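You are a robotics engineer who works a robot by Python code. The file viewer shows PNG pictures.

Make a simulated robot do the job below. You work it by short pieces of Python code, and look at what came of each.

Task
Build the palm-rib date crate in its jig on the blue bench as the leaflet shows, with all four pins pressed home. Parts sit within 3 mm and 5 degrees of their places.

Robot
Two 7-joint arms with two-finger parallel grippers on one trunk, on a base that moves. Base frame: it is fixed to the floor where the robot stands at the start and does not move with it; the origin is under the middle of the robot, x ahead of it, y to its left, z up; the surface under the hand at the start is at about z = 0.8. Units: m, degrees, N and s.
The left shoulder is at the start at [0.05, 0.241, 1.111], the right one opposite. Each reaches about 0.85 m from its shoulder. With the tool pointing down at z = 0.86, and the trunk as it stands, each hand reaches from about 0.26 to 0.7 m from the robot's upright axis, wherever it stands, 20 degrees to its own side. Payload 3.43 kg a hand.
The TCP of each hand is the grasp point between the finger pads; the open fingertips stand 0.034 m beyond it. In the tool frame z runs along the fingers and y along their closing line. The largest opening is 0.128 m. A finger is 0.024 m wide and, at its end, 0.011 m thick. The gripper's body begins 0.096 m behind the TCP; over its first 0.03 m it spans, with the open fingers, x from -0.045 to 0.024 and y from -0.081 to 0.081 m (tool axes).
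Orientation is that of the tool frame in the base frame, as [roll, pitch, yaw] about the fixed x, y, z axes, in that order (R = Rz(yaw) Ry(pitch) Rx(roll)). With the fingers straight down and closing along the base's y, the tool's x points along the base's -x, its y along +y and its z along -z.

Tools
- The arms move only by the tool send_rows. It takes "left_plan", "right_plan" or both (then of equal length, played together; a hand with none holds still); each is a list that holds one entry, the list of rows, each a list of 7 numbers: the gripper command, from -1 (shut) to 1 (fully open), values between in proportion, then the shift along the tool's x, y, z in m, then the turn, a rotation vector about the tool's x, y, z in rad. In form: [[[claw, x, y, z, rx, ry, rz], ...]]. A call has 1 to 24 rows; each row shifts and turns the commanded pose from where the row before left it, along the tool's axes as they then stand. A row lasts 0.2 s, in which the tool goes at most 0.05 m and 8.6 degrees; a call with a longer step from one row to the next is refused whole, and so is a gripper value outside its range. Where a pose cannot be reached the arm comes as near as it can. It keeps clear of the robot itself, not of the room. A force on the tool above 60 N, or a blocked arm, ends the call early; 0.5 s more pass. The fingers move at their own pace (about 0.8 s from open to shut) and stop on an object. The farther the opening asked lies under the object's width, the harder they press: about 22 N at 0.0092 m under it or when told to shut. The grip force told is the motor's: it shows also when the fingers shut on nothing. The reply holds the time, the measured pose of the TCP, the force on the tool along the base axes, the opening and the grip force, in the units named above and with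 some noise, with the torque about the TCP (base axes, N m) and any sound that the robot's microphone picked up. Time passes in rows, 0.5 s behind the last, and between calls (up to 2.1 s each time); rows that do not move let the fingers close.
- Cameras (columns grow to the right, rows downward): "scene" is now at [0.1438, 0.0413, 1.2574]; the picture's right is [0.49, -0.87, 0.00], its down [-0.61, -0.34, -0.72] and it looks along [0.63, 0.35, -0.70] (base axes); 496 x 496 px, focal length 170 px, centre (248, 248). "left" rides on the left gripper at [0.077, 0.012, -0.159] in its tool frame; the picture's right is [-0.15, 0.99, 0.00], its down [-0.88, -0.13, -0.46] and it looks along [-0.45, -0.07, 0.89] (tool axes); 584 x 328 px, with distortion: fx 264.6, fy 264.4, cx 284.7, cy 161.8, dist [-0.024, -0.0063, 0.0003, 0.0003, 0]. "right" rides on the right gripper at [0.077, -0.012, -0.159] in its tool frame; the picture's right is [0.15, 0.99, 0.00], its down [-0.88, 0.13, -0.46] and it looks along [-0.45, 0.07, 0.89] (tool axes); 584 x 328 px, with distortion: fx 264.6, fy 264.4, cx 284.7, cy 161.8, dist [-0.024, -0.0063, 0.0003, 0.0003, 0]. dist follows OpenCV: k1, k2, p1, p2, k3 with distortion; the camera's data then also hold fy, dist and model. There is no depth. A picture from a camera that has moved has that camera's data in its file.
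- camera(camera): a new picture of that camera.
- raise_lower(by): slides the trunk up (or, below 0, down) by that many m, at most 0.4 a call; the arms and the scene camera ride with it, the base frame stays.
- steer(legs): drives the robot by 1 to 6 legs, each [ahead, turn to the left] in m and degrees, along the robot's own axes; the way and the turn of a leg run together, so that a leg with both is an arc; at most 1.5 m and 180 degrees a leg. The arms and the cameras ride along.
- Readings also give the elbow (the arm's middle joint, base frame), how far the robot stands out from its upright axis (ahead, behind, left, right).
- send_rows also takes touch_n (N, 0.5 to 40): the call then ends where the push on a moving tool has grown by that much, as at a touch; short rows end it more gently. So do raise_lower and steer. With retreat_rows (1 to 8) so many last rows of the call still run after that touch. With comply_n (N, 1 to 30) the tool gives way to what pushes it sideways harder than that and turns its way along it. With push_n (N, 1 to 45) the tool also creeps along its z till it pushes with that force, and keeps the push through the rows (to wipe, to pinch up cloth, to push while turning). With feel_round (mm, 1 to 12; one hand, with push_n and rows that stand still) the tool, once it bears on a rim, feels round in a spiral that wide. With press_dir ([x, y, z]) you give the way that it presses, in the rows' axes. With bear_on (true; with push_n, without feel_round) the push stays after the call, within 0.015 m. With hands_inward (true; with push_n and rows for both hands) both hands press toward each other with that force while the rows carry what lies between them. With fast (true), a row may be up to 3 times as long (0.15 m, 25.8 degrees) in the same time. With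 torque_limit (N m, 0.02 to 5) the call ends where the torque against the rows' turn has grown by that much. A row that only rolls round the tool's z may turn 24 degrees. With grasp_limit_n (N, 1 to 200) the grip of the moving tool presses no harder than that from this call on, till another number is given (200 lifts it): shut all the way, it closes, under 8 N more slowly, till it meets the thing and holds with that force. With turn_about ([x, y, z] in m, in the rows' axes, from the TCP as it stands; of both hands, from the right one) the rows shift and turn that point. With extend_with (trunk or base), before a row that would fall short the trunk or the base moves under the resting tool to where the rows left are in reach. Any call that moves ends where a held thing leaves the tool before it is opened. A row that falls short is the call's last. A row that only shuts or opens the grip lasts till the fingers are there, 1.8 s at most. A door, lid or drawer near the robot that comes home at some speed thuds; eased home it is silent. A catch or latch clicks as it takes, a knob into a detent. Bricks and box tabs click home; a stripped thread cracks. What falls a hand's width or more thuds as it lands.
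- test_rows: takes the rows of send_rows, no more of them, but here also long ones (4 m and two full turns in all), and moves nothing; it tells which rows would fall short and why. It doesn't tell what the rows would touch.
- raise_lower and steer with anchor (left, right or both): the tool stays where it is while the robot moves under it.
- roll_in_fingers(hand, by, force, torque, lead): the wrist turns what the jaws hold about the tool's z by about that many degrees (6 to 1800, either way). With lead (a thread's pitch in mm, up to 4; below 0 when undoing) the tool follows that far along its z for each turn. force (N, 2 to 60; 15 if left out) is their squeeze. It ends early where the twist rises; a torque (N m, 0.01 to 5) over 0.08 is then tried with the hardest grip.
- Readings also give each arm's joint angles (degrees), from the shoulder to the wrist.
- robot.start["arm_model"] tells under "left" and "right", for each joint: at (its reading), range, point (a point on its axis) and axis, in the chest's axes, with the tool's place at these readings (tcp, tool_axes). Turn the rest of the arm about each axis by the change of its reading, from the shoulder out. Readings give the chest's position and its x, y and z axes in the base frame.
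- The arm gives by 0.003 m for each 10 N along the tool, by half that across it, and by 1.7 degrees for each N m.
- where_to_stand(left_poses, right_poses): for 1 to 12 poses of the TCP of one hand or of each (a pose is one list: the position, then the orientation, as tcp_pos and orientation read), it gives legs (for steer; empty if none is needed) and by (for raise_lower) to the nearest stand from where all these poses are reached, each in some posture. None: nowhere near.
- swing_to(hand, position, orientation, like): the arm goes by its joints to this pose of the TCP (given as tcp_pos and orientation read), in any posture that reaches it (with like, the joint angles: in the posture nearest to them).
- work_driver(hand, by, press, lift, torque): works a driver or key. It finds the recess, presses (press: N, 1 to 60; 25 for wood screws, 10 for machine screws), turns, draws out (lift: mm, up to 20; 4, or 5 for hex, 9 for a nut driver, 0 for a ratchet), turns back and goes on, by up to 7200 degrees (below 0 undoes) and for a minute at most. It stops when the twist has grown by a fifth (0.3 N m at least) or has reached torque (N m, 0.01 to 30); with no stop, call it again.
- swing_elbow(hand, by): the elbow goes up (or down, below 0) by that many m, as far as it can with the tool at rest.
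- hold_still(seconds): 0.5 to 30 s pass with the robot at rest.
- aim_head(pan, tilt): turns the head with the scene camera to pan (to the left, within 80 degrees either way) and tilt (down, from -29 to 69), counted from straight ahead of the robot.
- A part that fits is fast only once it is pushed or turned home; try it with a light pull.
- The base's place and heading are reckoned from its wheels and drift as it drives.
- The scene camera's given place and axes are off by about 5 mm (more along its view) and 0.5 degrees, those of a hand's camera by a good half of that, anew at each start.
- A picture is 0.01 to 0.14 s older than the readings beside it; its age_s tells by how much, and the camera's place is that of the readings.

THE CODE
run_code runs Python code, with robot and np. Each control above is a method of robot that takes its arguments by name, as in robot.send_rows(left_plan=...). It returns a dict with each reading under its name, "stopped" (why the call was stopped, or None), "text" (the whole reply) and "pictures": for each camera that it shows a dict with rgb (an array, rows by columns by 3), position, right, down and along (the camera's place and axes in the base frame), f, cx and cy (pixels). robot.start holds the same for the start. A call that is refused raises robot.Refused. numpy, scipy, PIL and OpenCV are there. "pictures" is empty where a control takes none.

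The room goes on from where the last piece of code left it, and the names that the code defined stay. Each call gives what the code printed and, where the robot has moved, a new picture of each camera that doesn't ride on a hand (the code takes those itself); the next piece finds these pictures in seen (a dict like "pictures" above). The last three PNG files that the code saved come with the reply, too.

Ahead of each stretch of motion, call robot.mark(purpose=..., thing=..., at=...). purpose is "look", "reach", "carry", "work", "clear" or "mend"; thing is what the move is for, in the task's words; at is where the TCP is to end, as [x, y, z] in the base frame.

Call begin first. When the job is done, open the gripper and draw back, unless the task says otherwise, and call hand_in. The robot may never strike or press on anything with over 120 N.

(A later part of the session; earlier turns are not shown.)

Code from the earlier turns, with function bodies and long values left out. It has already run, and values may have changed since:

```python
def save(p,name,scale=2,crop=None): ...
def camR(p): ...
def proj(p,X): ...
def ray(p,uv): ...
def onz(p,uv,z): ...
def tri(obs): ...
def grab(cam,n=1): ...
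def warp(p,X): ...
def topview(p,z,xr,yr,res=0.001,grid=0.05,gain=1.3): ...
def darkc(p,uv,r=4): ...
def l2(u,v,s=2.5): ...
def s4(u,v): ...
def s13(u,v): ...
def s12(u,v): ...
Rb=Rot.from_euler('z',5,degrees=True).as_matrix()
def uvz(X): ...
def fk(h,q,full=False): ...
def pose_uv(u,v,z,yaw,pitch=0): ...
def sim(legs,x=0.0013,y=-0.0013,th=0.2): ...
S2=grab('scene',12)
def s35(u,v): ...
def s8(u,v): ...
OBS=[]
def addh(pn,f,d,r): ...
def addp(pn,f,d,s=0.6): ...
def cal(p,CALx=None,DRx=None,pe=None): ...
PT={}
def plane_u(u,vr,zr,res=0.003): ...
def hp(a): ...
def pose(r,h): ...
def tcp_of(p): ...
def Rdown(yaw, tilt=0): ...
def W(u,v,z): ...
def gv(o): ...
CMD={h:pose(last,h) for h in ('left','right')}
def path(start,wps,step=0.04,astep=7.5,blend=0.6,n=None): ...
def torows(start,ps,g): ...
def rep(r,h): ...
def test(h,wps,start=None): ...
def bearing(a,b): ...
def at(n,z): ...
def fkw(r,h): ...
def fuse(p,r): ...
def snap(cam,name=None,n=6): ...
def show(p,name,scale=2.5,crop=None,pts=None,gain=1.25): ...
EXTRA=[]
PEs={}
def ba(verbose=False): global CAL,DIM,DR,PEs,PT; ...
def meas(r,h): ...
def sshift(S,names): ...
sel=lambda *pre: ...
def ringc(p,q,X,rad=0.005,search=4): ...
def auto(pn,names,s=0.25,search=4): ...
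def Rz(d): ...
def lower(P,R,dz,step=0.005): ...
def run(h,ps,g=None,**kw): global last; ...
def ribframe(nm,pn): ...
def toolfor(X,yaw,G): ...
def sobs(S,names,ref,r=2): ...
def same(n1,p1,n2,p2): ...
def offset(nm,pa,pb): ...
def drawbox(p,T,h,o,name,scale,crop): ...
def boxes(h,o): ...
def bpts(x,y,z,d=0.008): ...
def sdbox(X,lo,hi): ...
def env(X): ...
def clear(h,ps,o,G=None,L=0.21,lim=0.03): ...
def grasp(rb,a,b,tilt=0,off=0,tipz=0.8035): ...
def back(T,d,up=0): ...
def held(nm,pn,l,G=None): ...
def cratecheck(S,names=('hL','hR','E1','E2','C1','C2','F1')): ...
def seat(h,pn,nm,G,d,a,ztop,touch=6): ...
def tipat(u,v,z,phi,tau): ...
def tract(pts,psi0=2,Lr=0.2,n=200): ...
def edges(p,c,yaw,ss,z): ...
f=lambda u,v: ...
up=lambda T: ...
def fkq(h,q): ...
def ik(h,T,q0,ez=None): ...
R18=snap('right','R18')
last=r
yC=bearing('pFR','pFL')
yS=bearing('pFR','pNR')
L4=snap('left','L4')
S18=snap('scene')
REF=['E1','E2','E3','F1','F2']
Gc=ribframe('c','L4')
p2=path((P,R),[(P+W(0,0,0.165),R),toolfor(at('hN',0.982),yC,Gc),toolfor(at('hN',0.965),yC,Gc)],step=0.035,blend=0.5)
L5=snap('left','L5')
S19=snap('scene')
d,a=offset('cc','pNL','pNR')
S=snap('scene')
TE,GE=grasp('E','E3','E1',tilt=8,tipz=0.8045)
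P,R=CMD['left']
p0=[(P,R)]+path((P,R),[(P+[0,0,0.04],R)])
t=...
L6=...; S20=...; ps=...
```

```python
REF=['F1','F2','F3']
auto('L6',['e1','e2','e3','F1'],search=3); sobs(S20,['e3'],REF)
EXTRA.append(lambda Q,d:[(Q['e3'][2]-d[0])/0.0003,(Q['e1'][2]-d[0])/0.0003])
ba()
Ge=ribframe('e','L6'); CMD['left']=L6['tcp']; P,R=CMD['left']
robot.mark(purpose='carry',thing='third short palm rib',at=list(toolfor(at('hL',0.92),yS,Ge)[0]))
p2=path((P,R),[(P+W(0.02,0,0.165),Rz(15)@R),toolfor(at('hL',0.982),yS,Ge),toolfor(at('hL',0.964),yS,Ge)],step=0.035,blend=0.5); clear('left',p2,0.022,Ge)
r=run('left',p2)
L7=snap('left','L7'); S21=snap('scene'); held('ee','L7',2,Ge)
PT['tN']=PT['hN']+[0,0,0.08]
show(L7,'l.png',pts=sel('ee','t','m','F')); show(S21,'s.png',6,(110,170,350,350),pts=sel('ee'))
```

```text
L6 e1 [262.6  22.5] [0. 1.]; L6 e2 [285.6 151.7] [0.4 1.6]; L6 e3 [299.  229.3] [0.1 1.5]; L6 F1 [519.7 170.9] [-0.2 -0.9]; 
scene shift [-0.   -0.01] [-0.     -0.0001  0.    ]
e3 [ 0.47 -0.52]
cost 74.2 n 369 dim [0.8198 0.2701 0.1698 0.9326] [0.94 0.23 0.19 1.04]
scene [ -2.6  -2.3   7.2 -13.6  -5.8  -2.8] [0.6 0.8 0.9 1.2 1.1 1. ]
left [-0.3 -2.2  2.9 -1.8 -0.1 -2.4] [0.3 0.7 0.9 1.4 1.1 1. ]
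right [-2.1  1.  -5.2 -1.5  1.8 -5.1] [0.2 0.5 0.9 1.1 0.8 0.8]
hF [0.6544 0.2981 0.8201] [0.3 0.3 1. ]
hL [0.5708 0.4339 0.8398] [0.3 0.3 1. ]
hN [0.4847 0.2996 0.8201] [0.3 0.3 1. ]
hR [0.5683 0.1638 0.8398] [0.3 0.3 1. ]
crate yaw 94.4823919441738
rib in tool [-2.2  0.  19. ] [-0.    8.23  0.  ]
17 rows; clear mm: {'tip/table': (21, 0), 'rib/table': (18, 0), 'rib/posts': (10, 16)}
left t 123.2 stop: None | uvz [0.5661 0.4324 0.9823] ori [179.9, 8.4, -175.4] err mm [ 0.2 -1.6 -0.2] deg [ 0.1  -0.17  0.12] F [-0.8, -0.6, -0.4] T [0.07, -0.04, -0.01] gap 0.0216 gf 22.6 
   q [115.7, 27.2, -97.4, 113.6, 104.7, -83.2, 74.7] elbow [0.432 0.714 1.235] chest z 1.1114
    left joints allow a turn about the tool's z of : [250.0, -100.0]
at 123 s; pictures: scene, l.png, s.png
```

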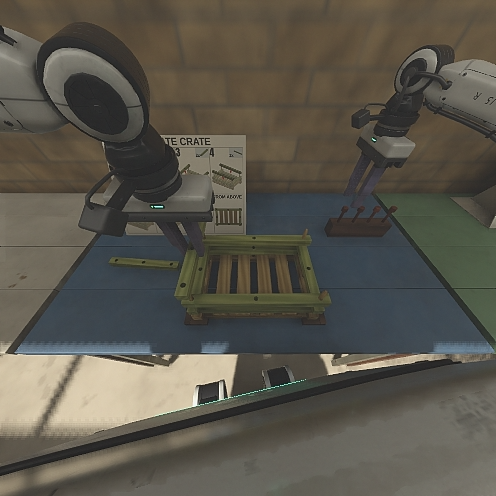

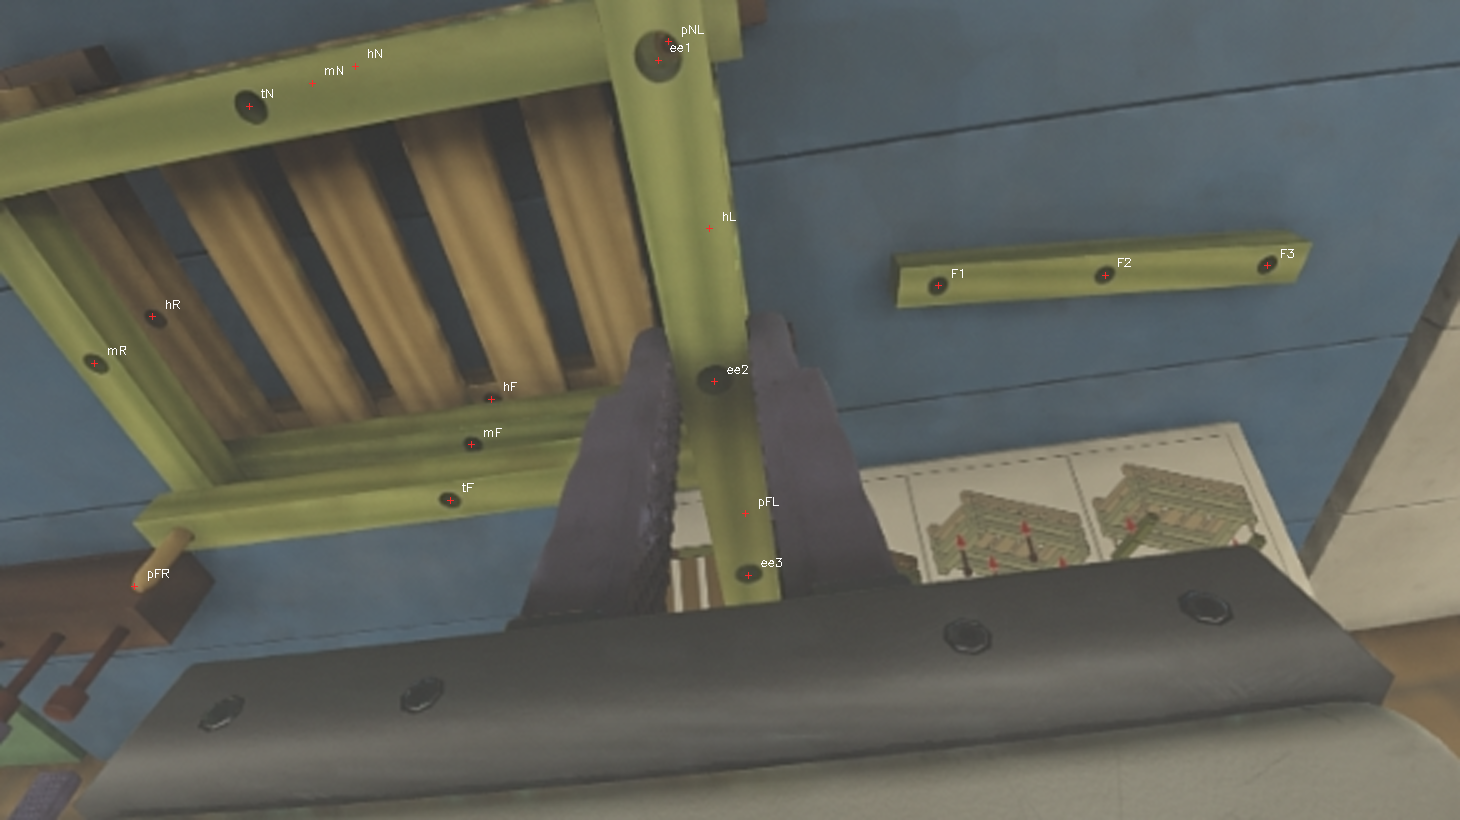

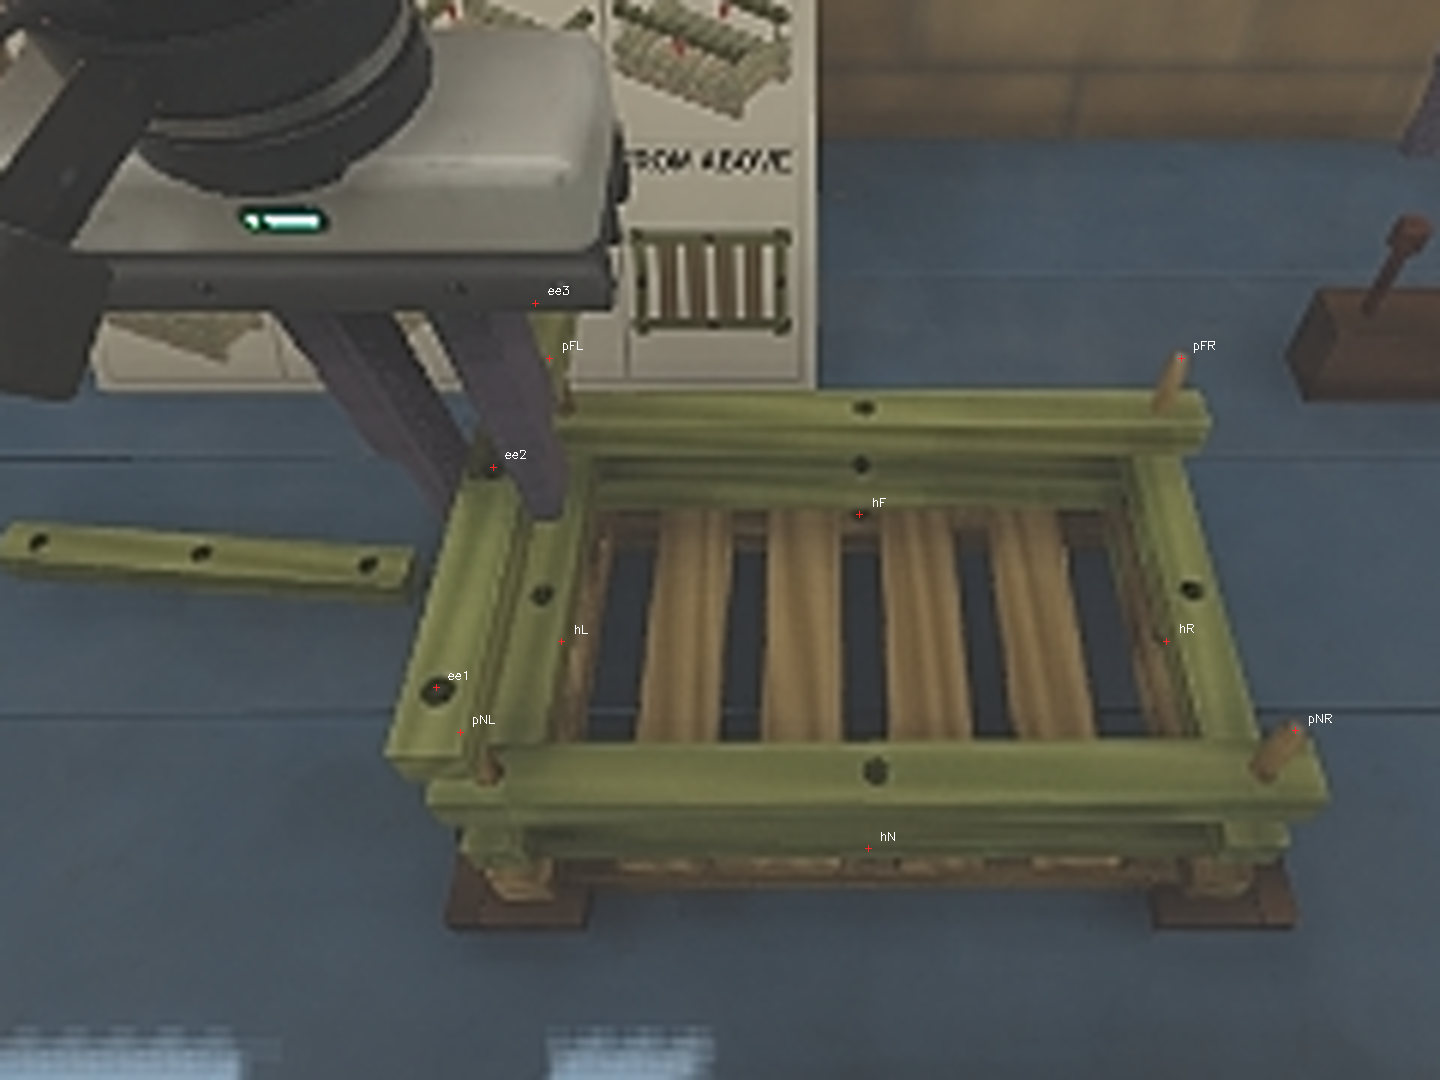

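```python
same('e','L6','ee','L7'); sobs(S21,['ee1','tN','mF'],REF); auto('L7',['ee1','ee3','tF','mF','mR','tN','F1','F2','F3'],search=2.5)
OBS.append(('L7','n1',l2(61,709),0.5))
ba(); d,a=offset('ee','pNL','pFL'); print({k:np.round(PT[k]@Rb,4) for k in ('tF','mF','tN','mN','mR')})
r=seat('left','L7','ee',Ge,d+W(0.0002,0.0002,0),a,PT['hR'][2]+0.08)
S=snap('scene'); show(S,'s.png',6,(110,170,350,350),pts={}); show(snap('left'),'l.png',pts={})
```

```text
slip px [-0.3 -0.2]
scene shift [0.   0.08] [ 0.0001 -0.0001  0.0006]
ee1 [0.04 0.52]
tN [-0.45  0.08]
mF [-0.32  0.05]
L7 ee1 [262.8  22.4] [ 0.1 -1.2]; L7 ee3 [299.1 229.1] [-0.  -0.4]; L7 tF [179.5 199.7] [-0.   0.1]; L7 mF [188.8 177.2] [ 0.8 -0.2]; L7 mR [ 38. 145.] [0.6 0.3]; L7 tN [99.9 42.5] [0.8 0.5]; L7 F1 [374.7 113.8] [-0.2  0.1]; L7 F2 [441.3 109.5] [-0.2 -0. ]; L7 F3 [506.4 105.5] [-0.2 -0.2]; 
cost 76.8 n 390 dim [0.8198 0.2701 0.1698 0.9326] [0.94 0.23 0.19 1.04]
scene [ -2.7  -2.4   7.2 -13.4  -5.9  -2.8] [0.6 0.8 0.9 1.2 1.  1. ]
left [-0.3 -2.3  2.9 -1.5 -0.3 -2.5] [0.2 0.6 0.9 1.3 0.9 0.8]
right [-2.1  1.  -5.2 -1.5  1.8 -5.1] [0.2 0.5 0.9 1.1 0.8 0.8]
hF [0.6544 0.2981 0.8201] [0.3 0.3 1. ]
hL [0.5708 0.4339 0.8398] [0.3 0.3 1. ]
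hN [0.4847 0.2997 0.8201] [0.3 0.3 1. ]
hR [0.5683 0.1638 0.8398] [0.3 0.3 1. ]
crate yaw 94.48100066771518
ee1 pNL [-0.6 -1.2 30.3]
ee3 pFL [-0.6 -0.8 31.2]
corr [0.6 1.  0. ] -0.13
{'tF': array([0.6555, 0.2989, 0.8999]), 'mF': array([0.6545, 0.299 , 0.86  ]), 'tN': array([0.4849, 0.3005, 0.9004]), 'mN': array([0.4849, 0.3002, 0.8592]), 'mR': array([0.5698, 0.1643, 0.8799])}
left t 125.5 stop: None | uvz [0.5669 0.4326 0.9379] ori [179.8, 8.4, -175.5] err mm [ 0.1 -1.4  1. ] deg [ 0.2  -0.17  0.02] F [0.7, 0.2, 2.6] T [0.03, 0.1, -0.01] gap 0.0216 gf 22.0 
   q [112.3, 27.1, -101.6, 115.8, 99.3, -78.8, 76.5] elbow [0.441 0.719 1.218] chest z 1.1109
    left joints allow a turn about the tool's z of : [250.0, -130.0]
at 126 s; pictures: scene, s.png, l.png
```

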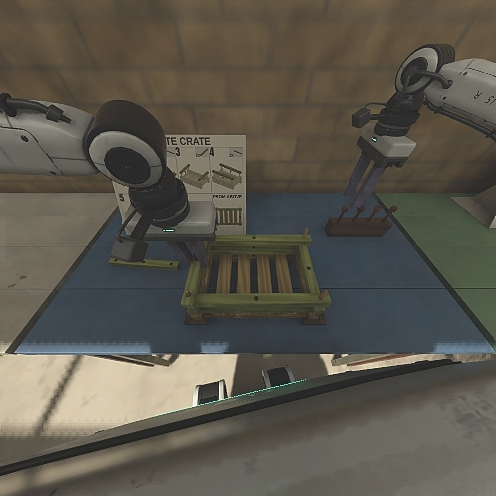

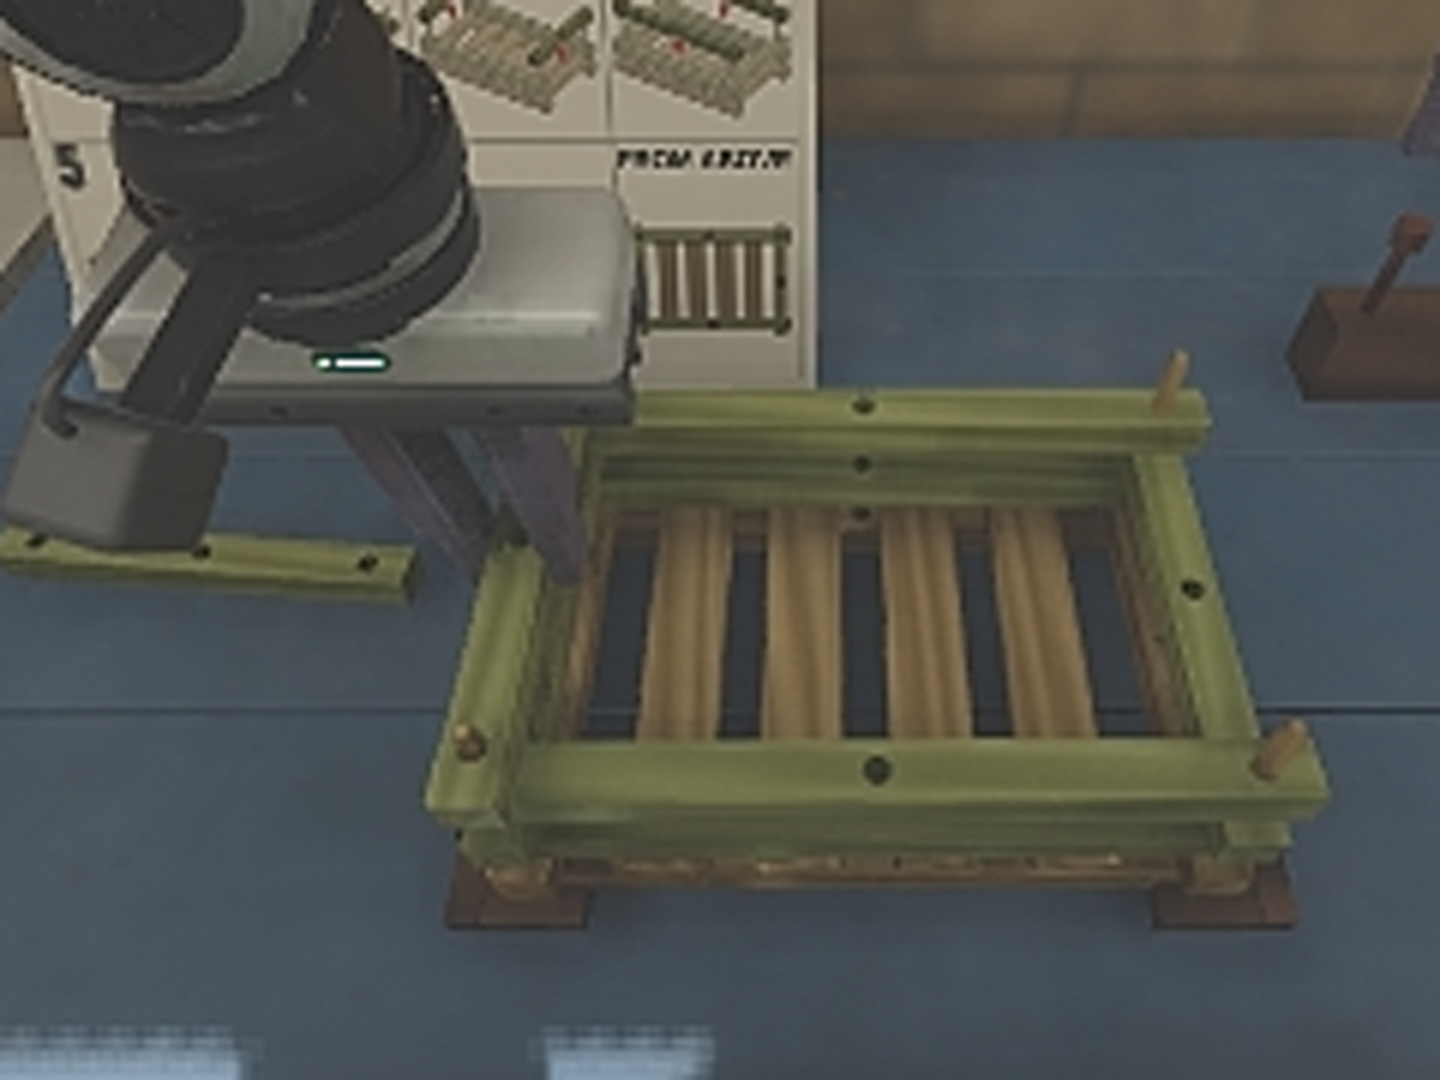

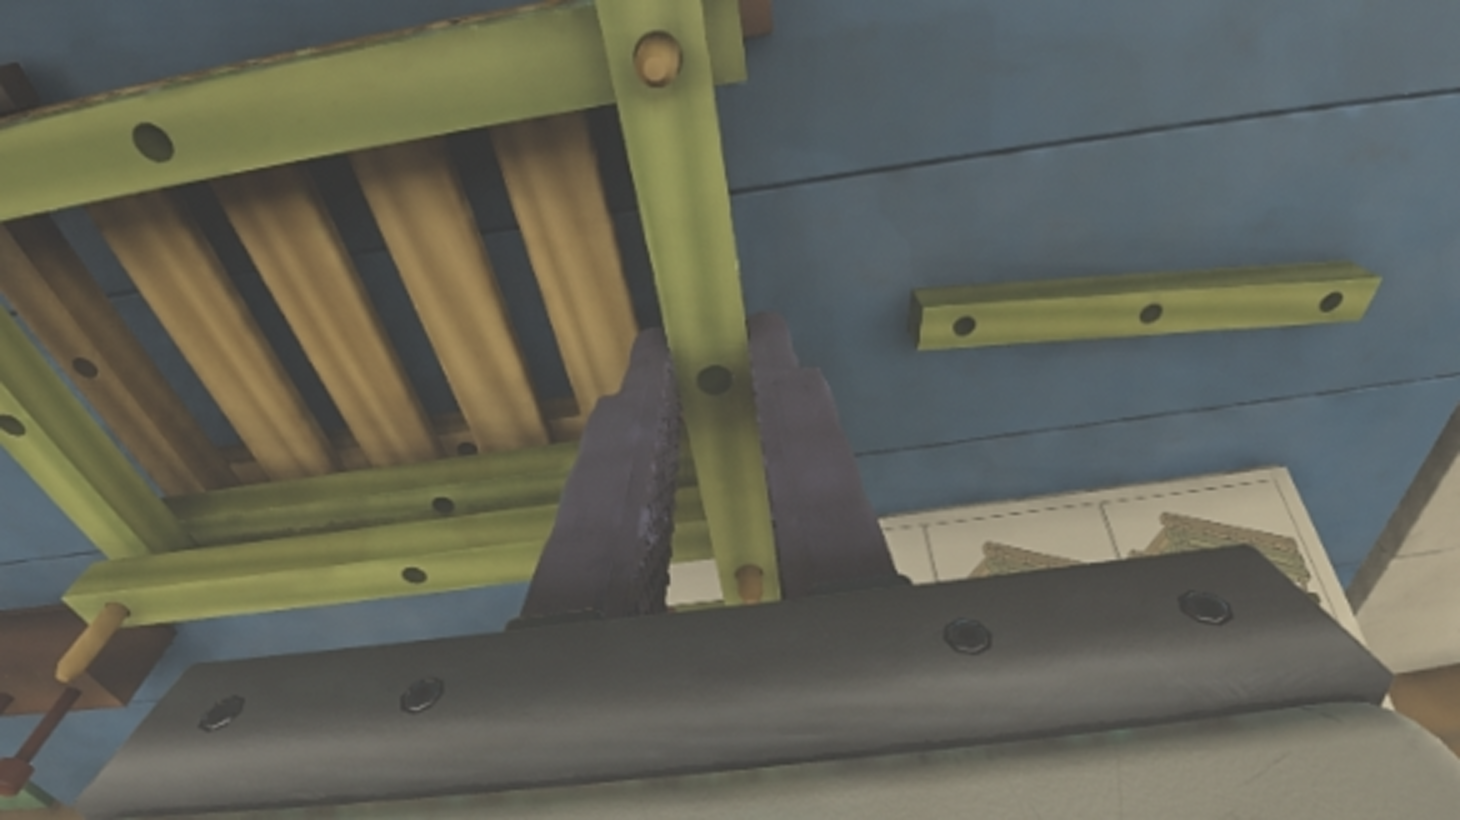

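```python
CRH=0.92
P,R=CMD['left']; TP=(W(0.46,0.80,1.0),Rdown(120,30))
ps=[(P,R)]+path((P,R),[(P+[0,0,0.07],R),TP],step=0.04); clear('left',ps[3:],0.046)
t=robot.test_rows(left_plan=[torows(CMD['left'],ps,0)])['text']; print(t); assert t.startswith('every')
robot.mark(purpose='clear',thing='third short palm rib',at=list(TP[0]))
r=run('left',ps,gv(0.05))
TF,GF=grasp('F','F3','F1',tilt=-26,off=-0.022,tipz=0.8045)
CMD['right']=meas(last,'right'); P,R=CMD['right']
ps=path((P,R),[(P+W(-0.02,0.04,0.035),R),back(TF,0.04,0.135),back(TF,0.02,0.03),TF],step=0.042); clear('right',ps,0.046)
t=robot.test_rows(right_plan=[torows(CMD['right'],ps,0)])['text']; print(t); assert t.startswith('every')
robot.mark(purpose='reach',thing='fourth short palm rib',at=list(TF[0]))
r=run('right',ps+[ps[-1]]*2,[gv(0.046)]*(len(ps)+1)+[-1])
R19=snap('right','R19'); S22=snap('scene'); held('f','R19',2,GF)
show(R19,'r.png',pts=sel('f')); show(S22,'s.png',4,(20,160,350,380),pts=sel('f')); show(snap('left'),'l.png',pts={})
```

```text
11 rows; clear mm: {}
every row is in reach
left t 129.2 stop: None | uvz [0.4606 0.8024 0.9998] ori [-179.5, 30.1, 120.2] err mm [ 0.6  2.4 -0.2] deg [-0.27  0.35 -0.05] F [0.0, -0.8, 0.1] T [-0.03, -0.01, 0.01] gap 0.0507 gf 0.0 
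   q [106.1, 96.6, -87.5, 98.7, 120.0, -97.9, -65.6] elbow [0.135 0.854 1.107] chest z 1.1108
    left joints allow a turn about the tool's z of : [100.0, -230.0]
20 rows; clear mm: {'tip/table': (5, 19)}
every row is in reach
right t 134.5 stop: None | uvz [0.6298 0.5959 0.842 ] ori [179.8, -26.2, 90.1] err mm [-0.9  2.   1.7] deg [ 0.18 -0.2   0.27] F [0.1, 0.0, -0.2] T [0.02, 0.0, -0.03] gap 0.0212 gf 21.7 
   q [86.1, -10.1, -96.0, 63.0, -90.2, 57.3, -2.2] elbow [0.566 0.197 1.089] chest z 1.1106
    left_mean force : [0.24, -0.06, -0.2]
    right_mean force : [-0.12, 0.12, 0.08]
    right joints allow a turn about the tool's z of : [170.0, -170.0]
at 135 s; pictures: scene, r.png, s.png, l.png
```

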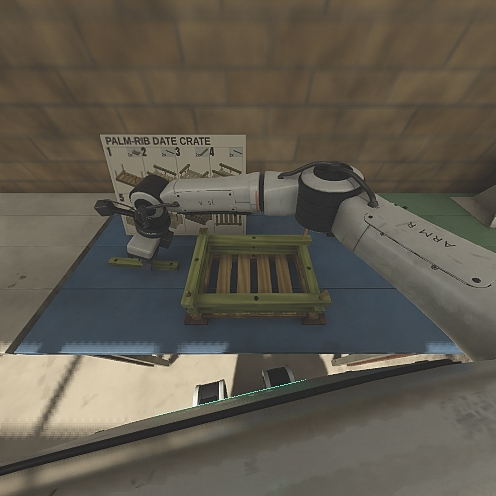

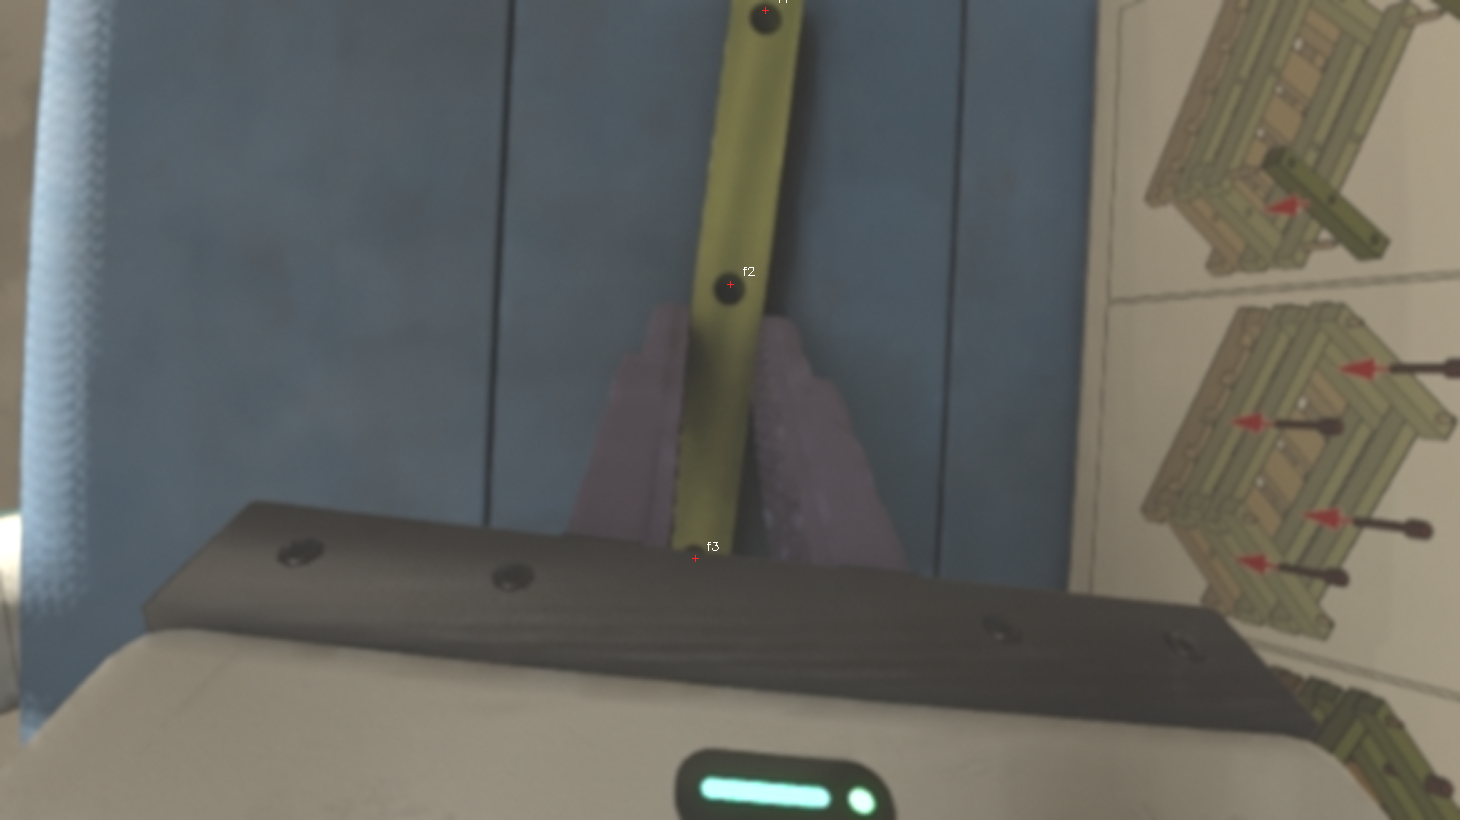

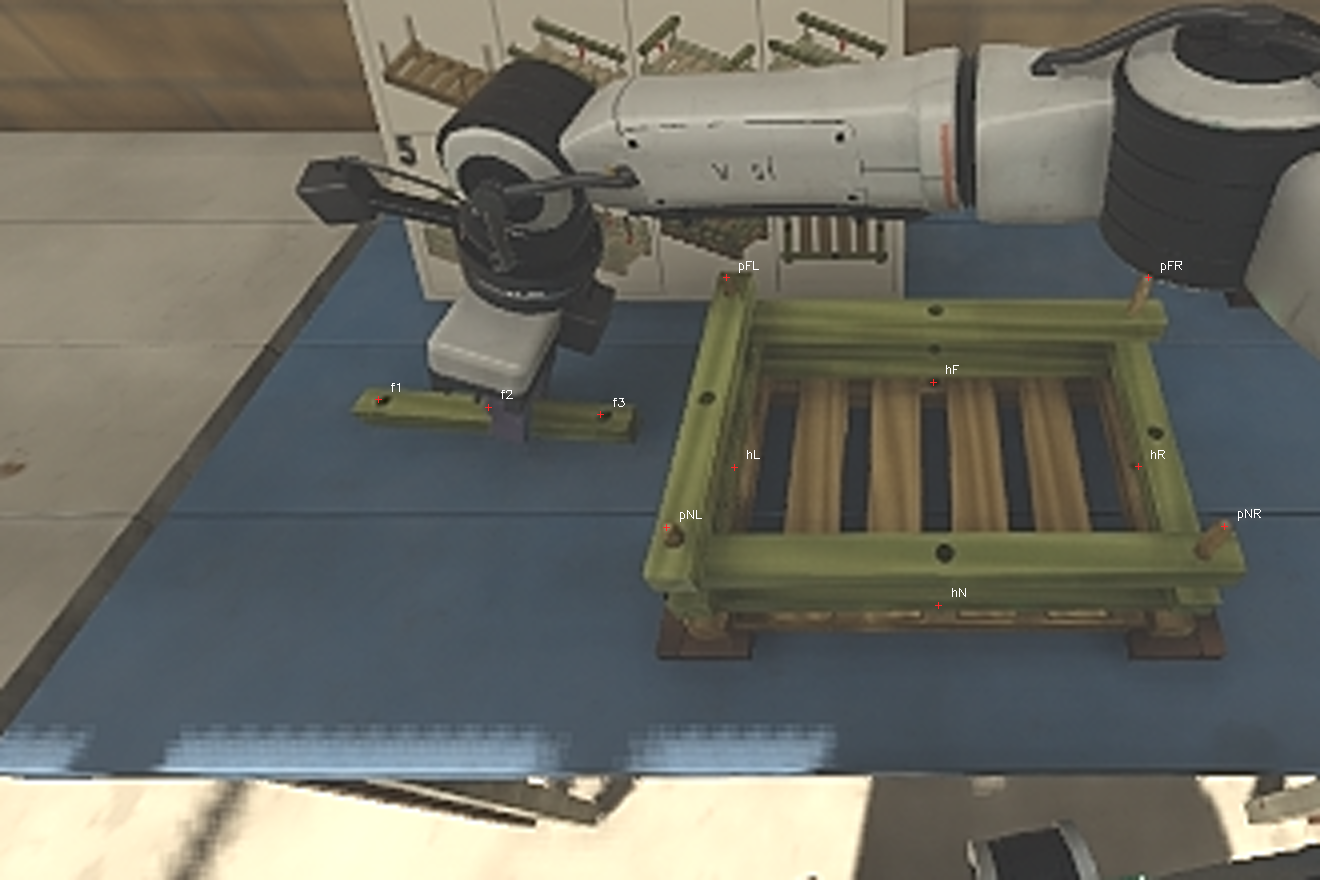

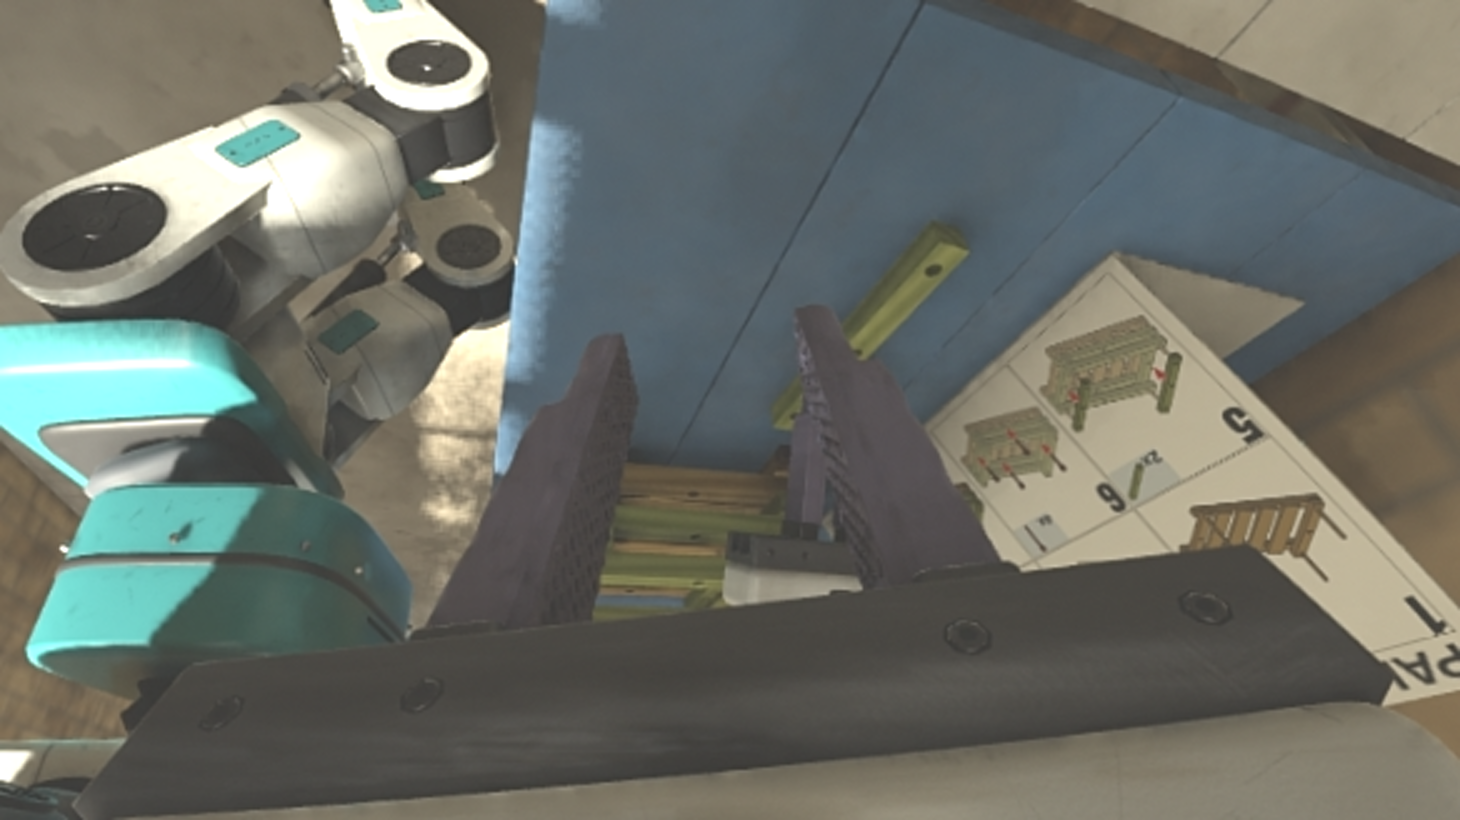

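```python
auto('R19',['f1','f2'],search=4)
EXTRA.append(lambda Q,d:[(Q['f3'][2]-d[0])/0.0003,(Q['f1'][2]-d[0])/0.0003])
ba()
Gf=ribframe('f','R19'); CMD['right']=R19['tcp']; P,R=CMD['right']
robot.mark(purpose='carry',thing='fourth short palm rib',at=list(toolfor(at('hR',0.92),yS,Gf)[0]))
p2=path((P,R),[(P+W(0,-0.015,0.165),R),toolfor(at('hR',0.982),yS,Gf),toolfor(at('hR',0.965),yS,Gf)],step=0.034,blend=0.5); clear('right',p2,0.022,Gf)
r=run('right',p2)
R20=snap('right','R20'); S23=snap('scene'); held('ff','R20',2,Gf); PT['tL']=PT['hL']+[0,0,0.08]
show(R20,'r.png',pts=sel('ff','t','m')); show(S23,'s.png',6,(170,170,410,350),pts=sel('ff','t'))
```

```text
R19 f1 [305.8   7.6] [-0.1  3.9]; R19 f2 [291.3 115.1] [-0.5  1.9]; 
cost 78.8 n 394 dim [0.8196 0.2701 0.1698 0.9325] [0.93 0.23 0.18 1.04]
scene [ -2.7  -2.4   7.2 -13.3  -5.9  -2.7] [0.6 0.8 0.9 1.2 1.  1. ]
left [-0.3 -2.4  3.  -1.5 -0.3 -2.4] [0.2 0.6 0.9 1.3 0.9 0.8]
right [-2.1  1.  -5.2 -1.7  1.9 -4.9] [0.2 0.5 0.9 1.1 0.8 0.7]
hF [0.6544 0.2981 0.82  ] [0.3 0.3 1. ]
hL [0.5708 0.434  0.8397] [0.3 0.3 1. ]
hN [0.4847 0.2997 0.82  ] [0.3 0.3 1. ]
hR [0.5683 0.1638 0.8396] [0.3 0.3 1. ]
crate yaw 94.48410874779736
rib in tool [19.1  0.  34.8] [  0.   -26.21   0.  ]
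20 rows; clear mm: {'tip/table': (24, 0), 'rib/table': (17, 0), 'rib/posts': (11, 19), 'rib/crate': (25, 19)}
right t 139.0 stop: None | uvz [0.6002 0.1648 0.9881] ori [-179.6, -26.1, -175.7] err mm [-0.6  1.3  0.3] deg [-0.36 -0.11 -0.02] F [0.6, 0.4, -0.7] T [0.03, 0.0, -0.01] gap 0.0212 gf 21.9 
   q [103.7, 44.3, -92.8, 95.1, -55.9, 107.7, -113.6] elbow [ 0.54  -0.088  1.165] chest z 1.11
    right joints allow a turn about the tool's z of : [310.0, -60.0]
at 139 s; pictures: scene, r.png, s.png
```

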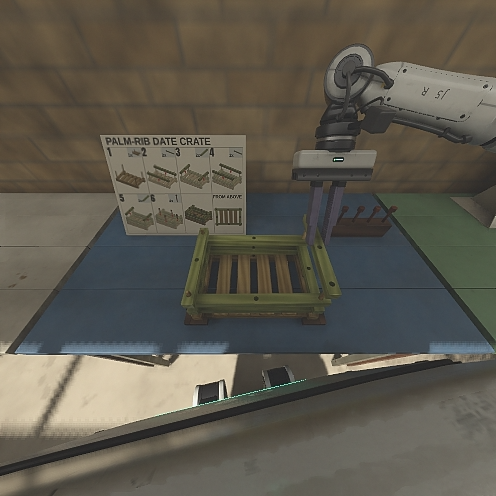

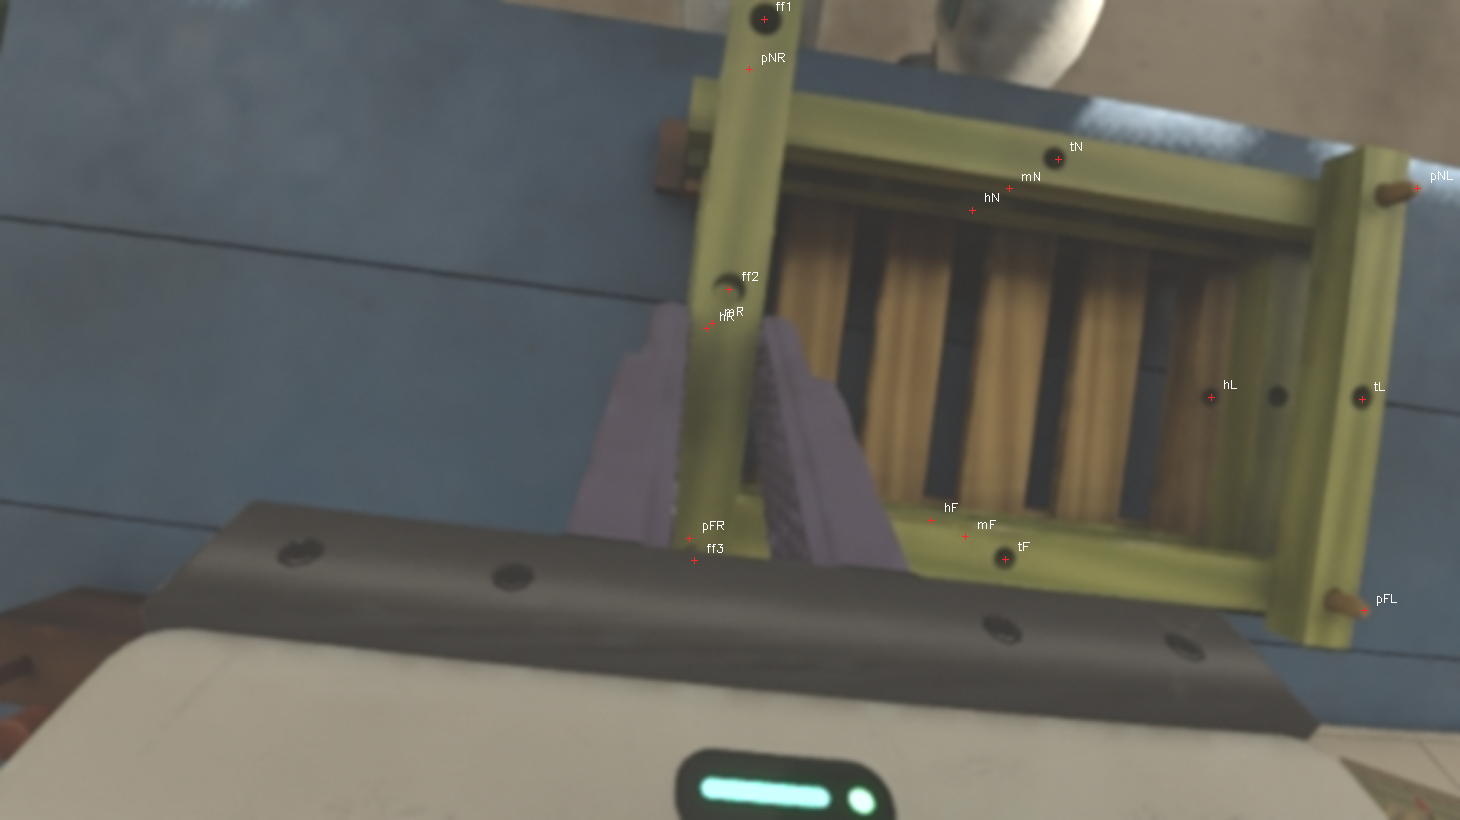

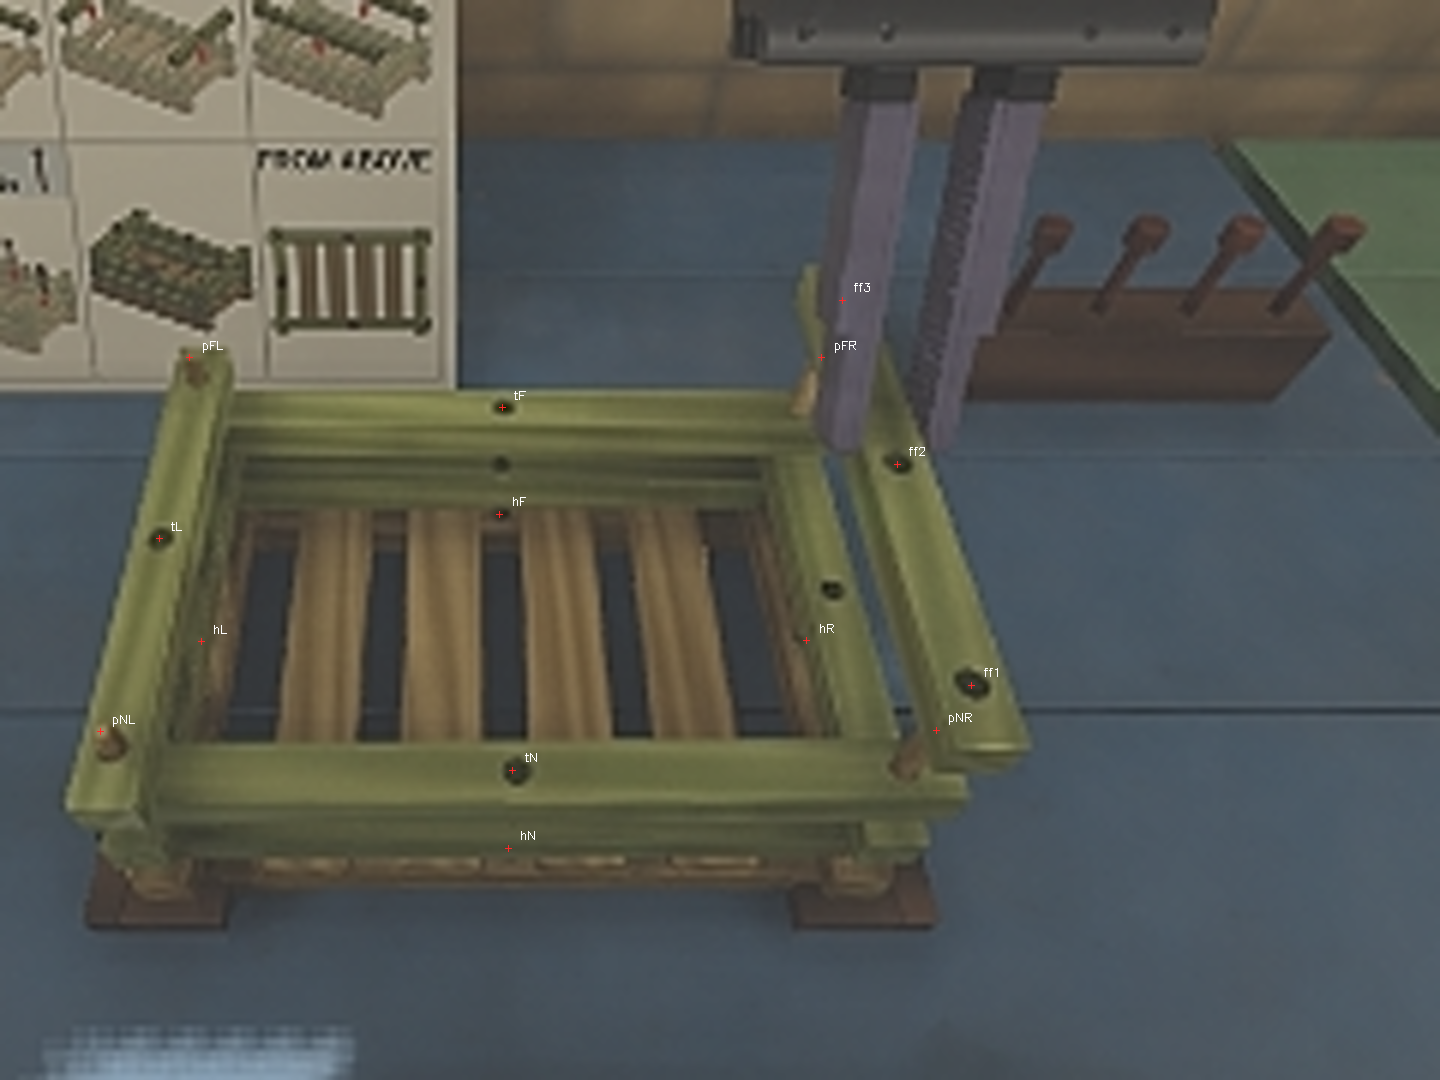

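```python
def sobs(S,names,ref=None):
    q=cal(S2,pe=PEs['S2'])
    for n in names:
        sh=proj(cal(S),PT[n])-proj(cal(S2),PT[n])
        OBS[:]=[o for o in OBS if not(o[0]=='S2' and o[1]==n)]
        c=ringc(S,q,PT[n],search=2.5); OBS.append(('S2',n,c-sh,0.2)); print(n,np.round(sh,2),np.round(c-sh-proj(q,PT[n]),2))
PT['uN']=PT['tN'].copy(); PT['uF']=PT['tF'].copy(); PT['uL']=PT['tL'].copy(); PT['mL']=PT['hL']+[0,0,0.04]
same('f','R19','ff','R20'); sobs(S23,['ff1','ff2','uN','uF','uL']); sobs(S21,['mL']); auto('R20',['ff1','uN','uF','uL','mL'],search=2.5)
EXTRA.append(lambda Q,d:[(Q['uN'][2]-Q['hR'][2]-0.06)/0.0003,(Q['uF'][2]-Q['hR'][2]-0.06)/0.0003,(Q['uL'][2]-Q['hR'][2]-0.08)/0.0003,(Q['mL'][2]-Q['hR'][2]-0.04)/0.0003])
ba(); d,a=offset('ff','pNR','pFR'); print({k:np.round(PT[k]@Rb,4) for k in ('uF','uN','uL','mL')})
r=seat('right','R20','ff',Gf,d+W(0.0002,0.0003,0),a,PT['hR'][2]+0.08)
S=snap('scene'); show(S,'s.png',6,(170,170,410,350),pts={}); R21=snap('right','R21'); show(R21,'r.png',pts={})
show(R18,'p.png',9,(240,85,320,225),pts=sel('n'),gain=2)
```

```text
slip px [0. 0.]
ff1 [-0.14  0.06] [-0.25 -0.18]
ff2 [-0.11  0.07] [ 0.08 -0.07]
uN [-0.06  0.05] [0.51 0.23]
uF [-0.05  0.06] [ 0.07 -0.  ]
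uL [-0.03  0.07] [-0.15  0.  ]
mL [0.01 0.14] [-0.11  0.09]
R20 ff1 [305.8   7.6] [0.6 0.5]; R20 uN [421.3  63. ] [-1.6 -0.3]; R20 uF [401.4 222.9] [-0.4 -0.4]; R20 uL [544.3 158.6] [-0.1 -0.5]; R20 mL [510.7 158.1] [ 0.  -0.7]; 
cost 81.2 n 409 dim [0.8198 0.2701 0.1698 0.9327] [0.74 0.22 0.18 0.87]
scene [ -2.7  -2.4   7.1 -13.4  -5.8  -2.7] [0.6 0.7 0.7 1.1 1.  1. ]
left [-0.3 -2.3  2.9 -1.5 -0.3 -2.4] [0.2 0.6 0.7 1.3 0.9 0.8]
right [-2.1  1.1 -5.4 -1.7  1.9 -4.8] [0.2 0.4 0.7 1.1 0.8 0.7]
hF [0.6543 0.2981 0.8202] [0.3 0.2 0.9]
hL [0.5707 0.434  0.8398] [0.3 0.3 0.8]
hN [0.4846 0.2997 0.8202] [0.3 0.3 0.9]
hR [0.5683 0.1638 0.8398] [0.3 0.3 0.8]
crate yaw 94.48730487933364
ff1 pNR [-0.1  1.3 32.2]
ff3 pFR [-0.1  0.7 32.8]
corr [ 0.1 -0.9  0. ] 0.21
{'uF': array([0.6555, 0.2986, 0.8998]), 'uN': array([0.4847, 0.2993, 0.8998]), 'uL': array([0.5705, 0.4342, 0.9198]), 'mL': array([0.5703, 0.4342, 0.8799])}
right t 141.3 stop: None | uvz [0.6014 0.1638 0.9423] ori [179.7, -26.4, -175.1] err mm [ 0.6 -0.   1.3] deg [0.27 0.19 0.15] F [-0.7, 0.6, 3.4] T [-0.06, -0.02, -0.02] gap 0.0212 gf 22.2 
   q [98.4, 45.3, -93.9, 96.5, -60.1, 103.5, -115.9] elbow [ 0.546 -0.088  1.145] chest z 1.11
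    right joints allow a turn about the tool's z of : [310.0, -60.0]
at 141 s; pictures: scene, s.png, r.png, p.png
```

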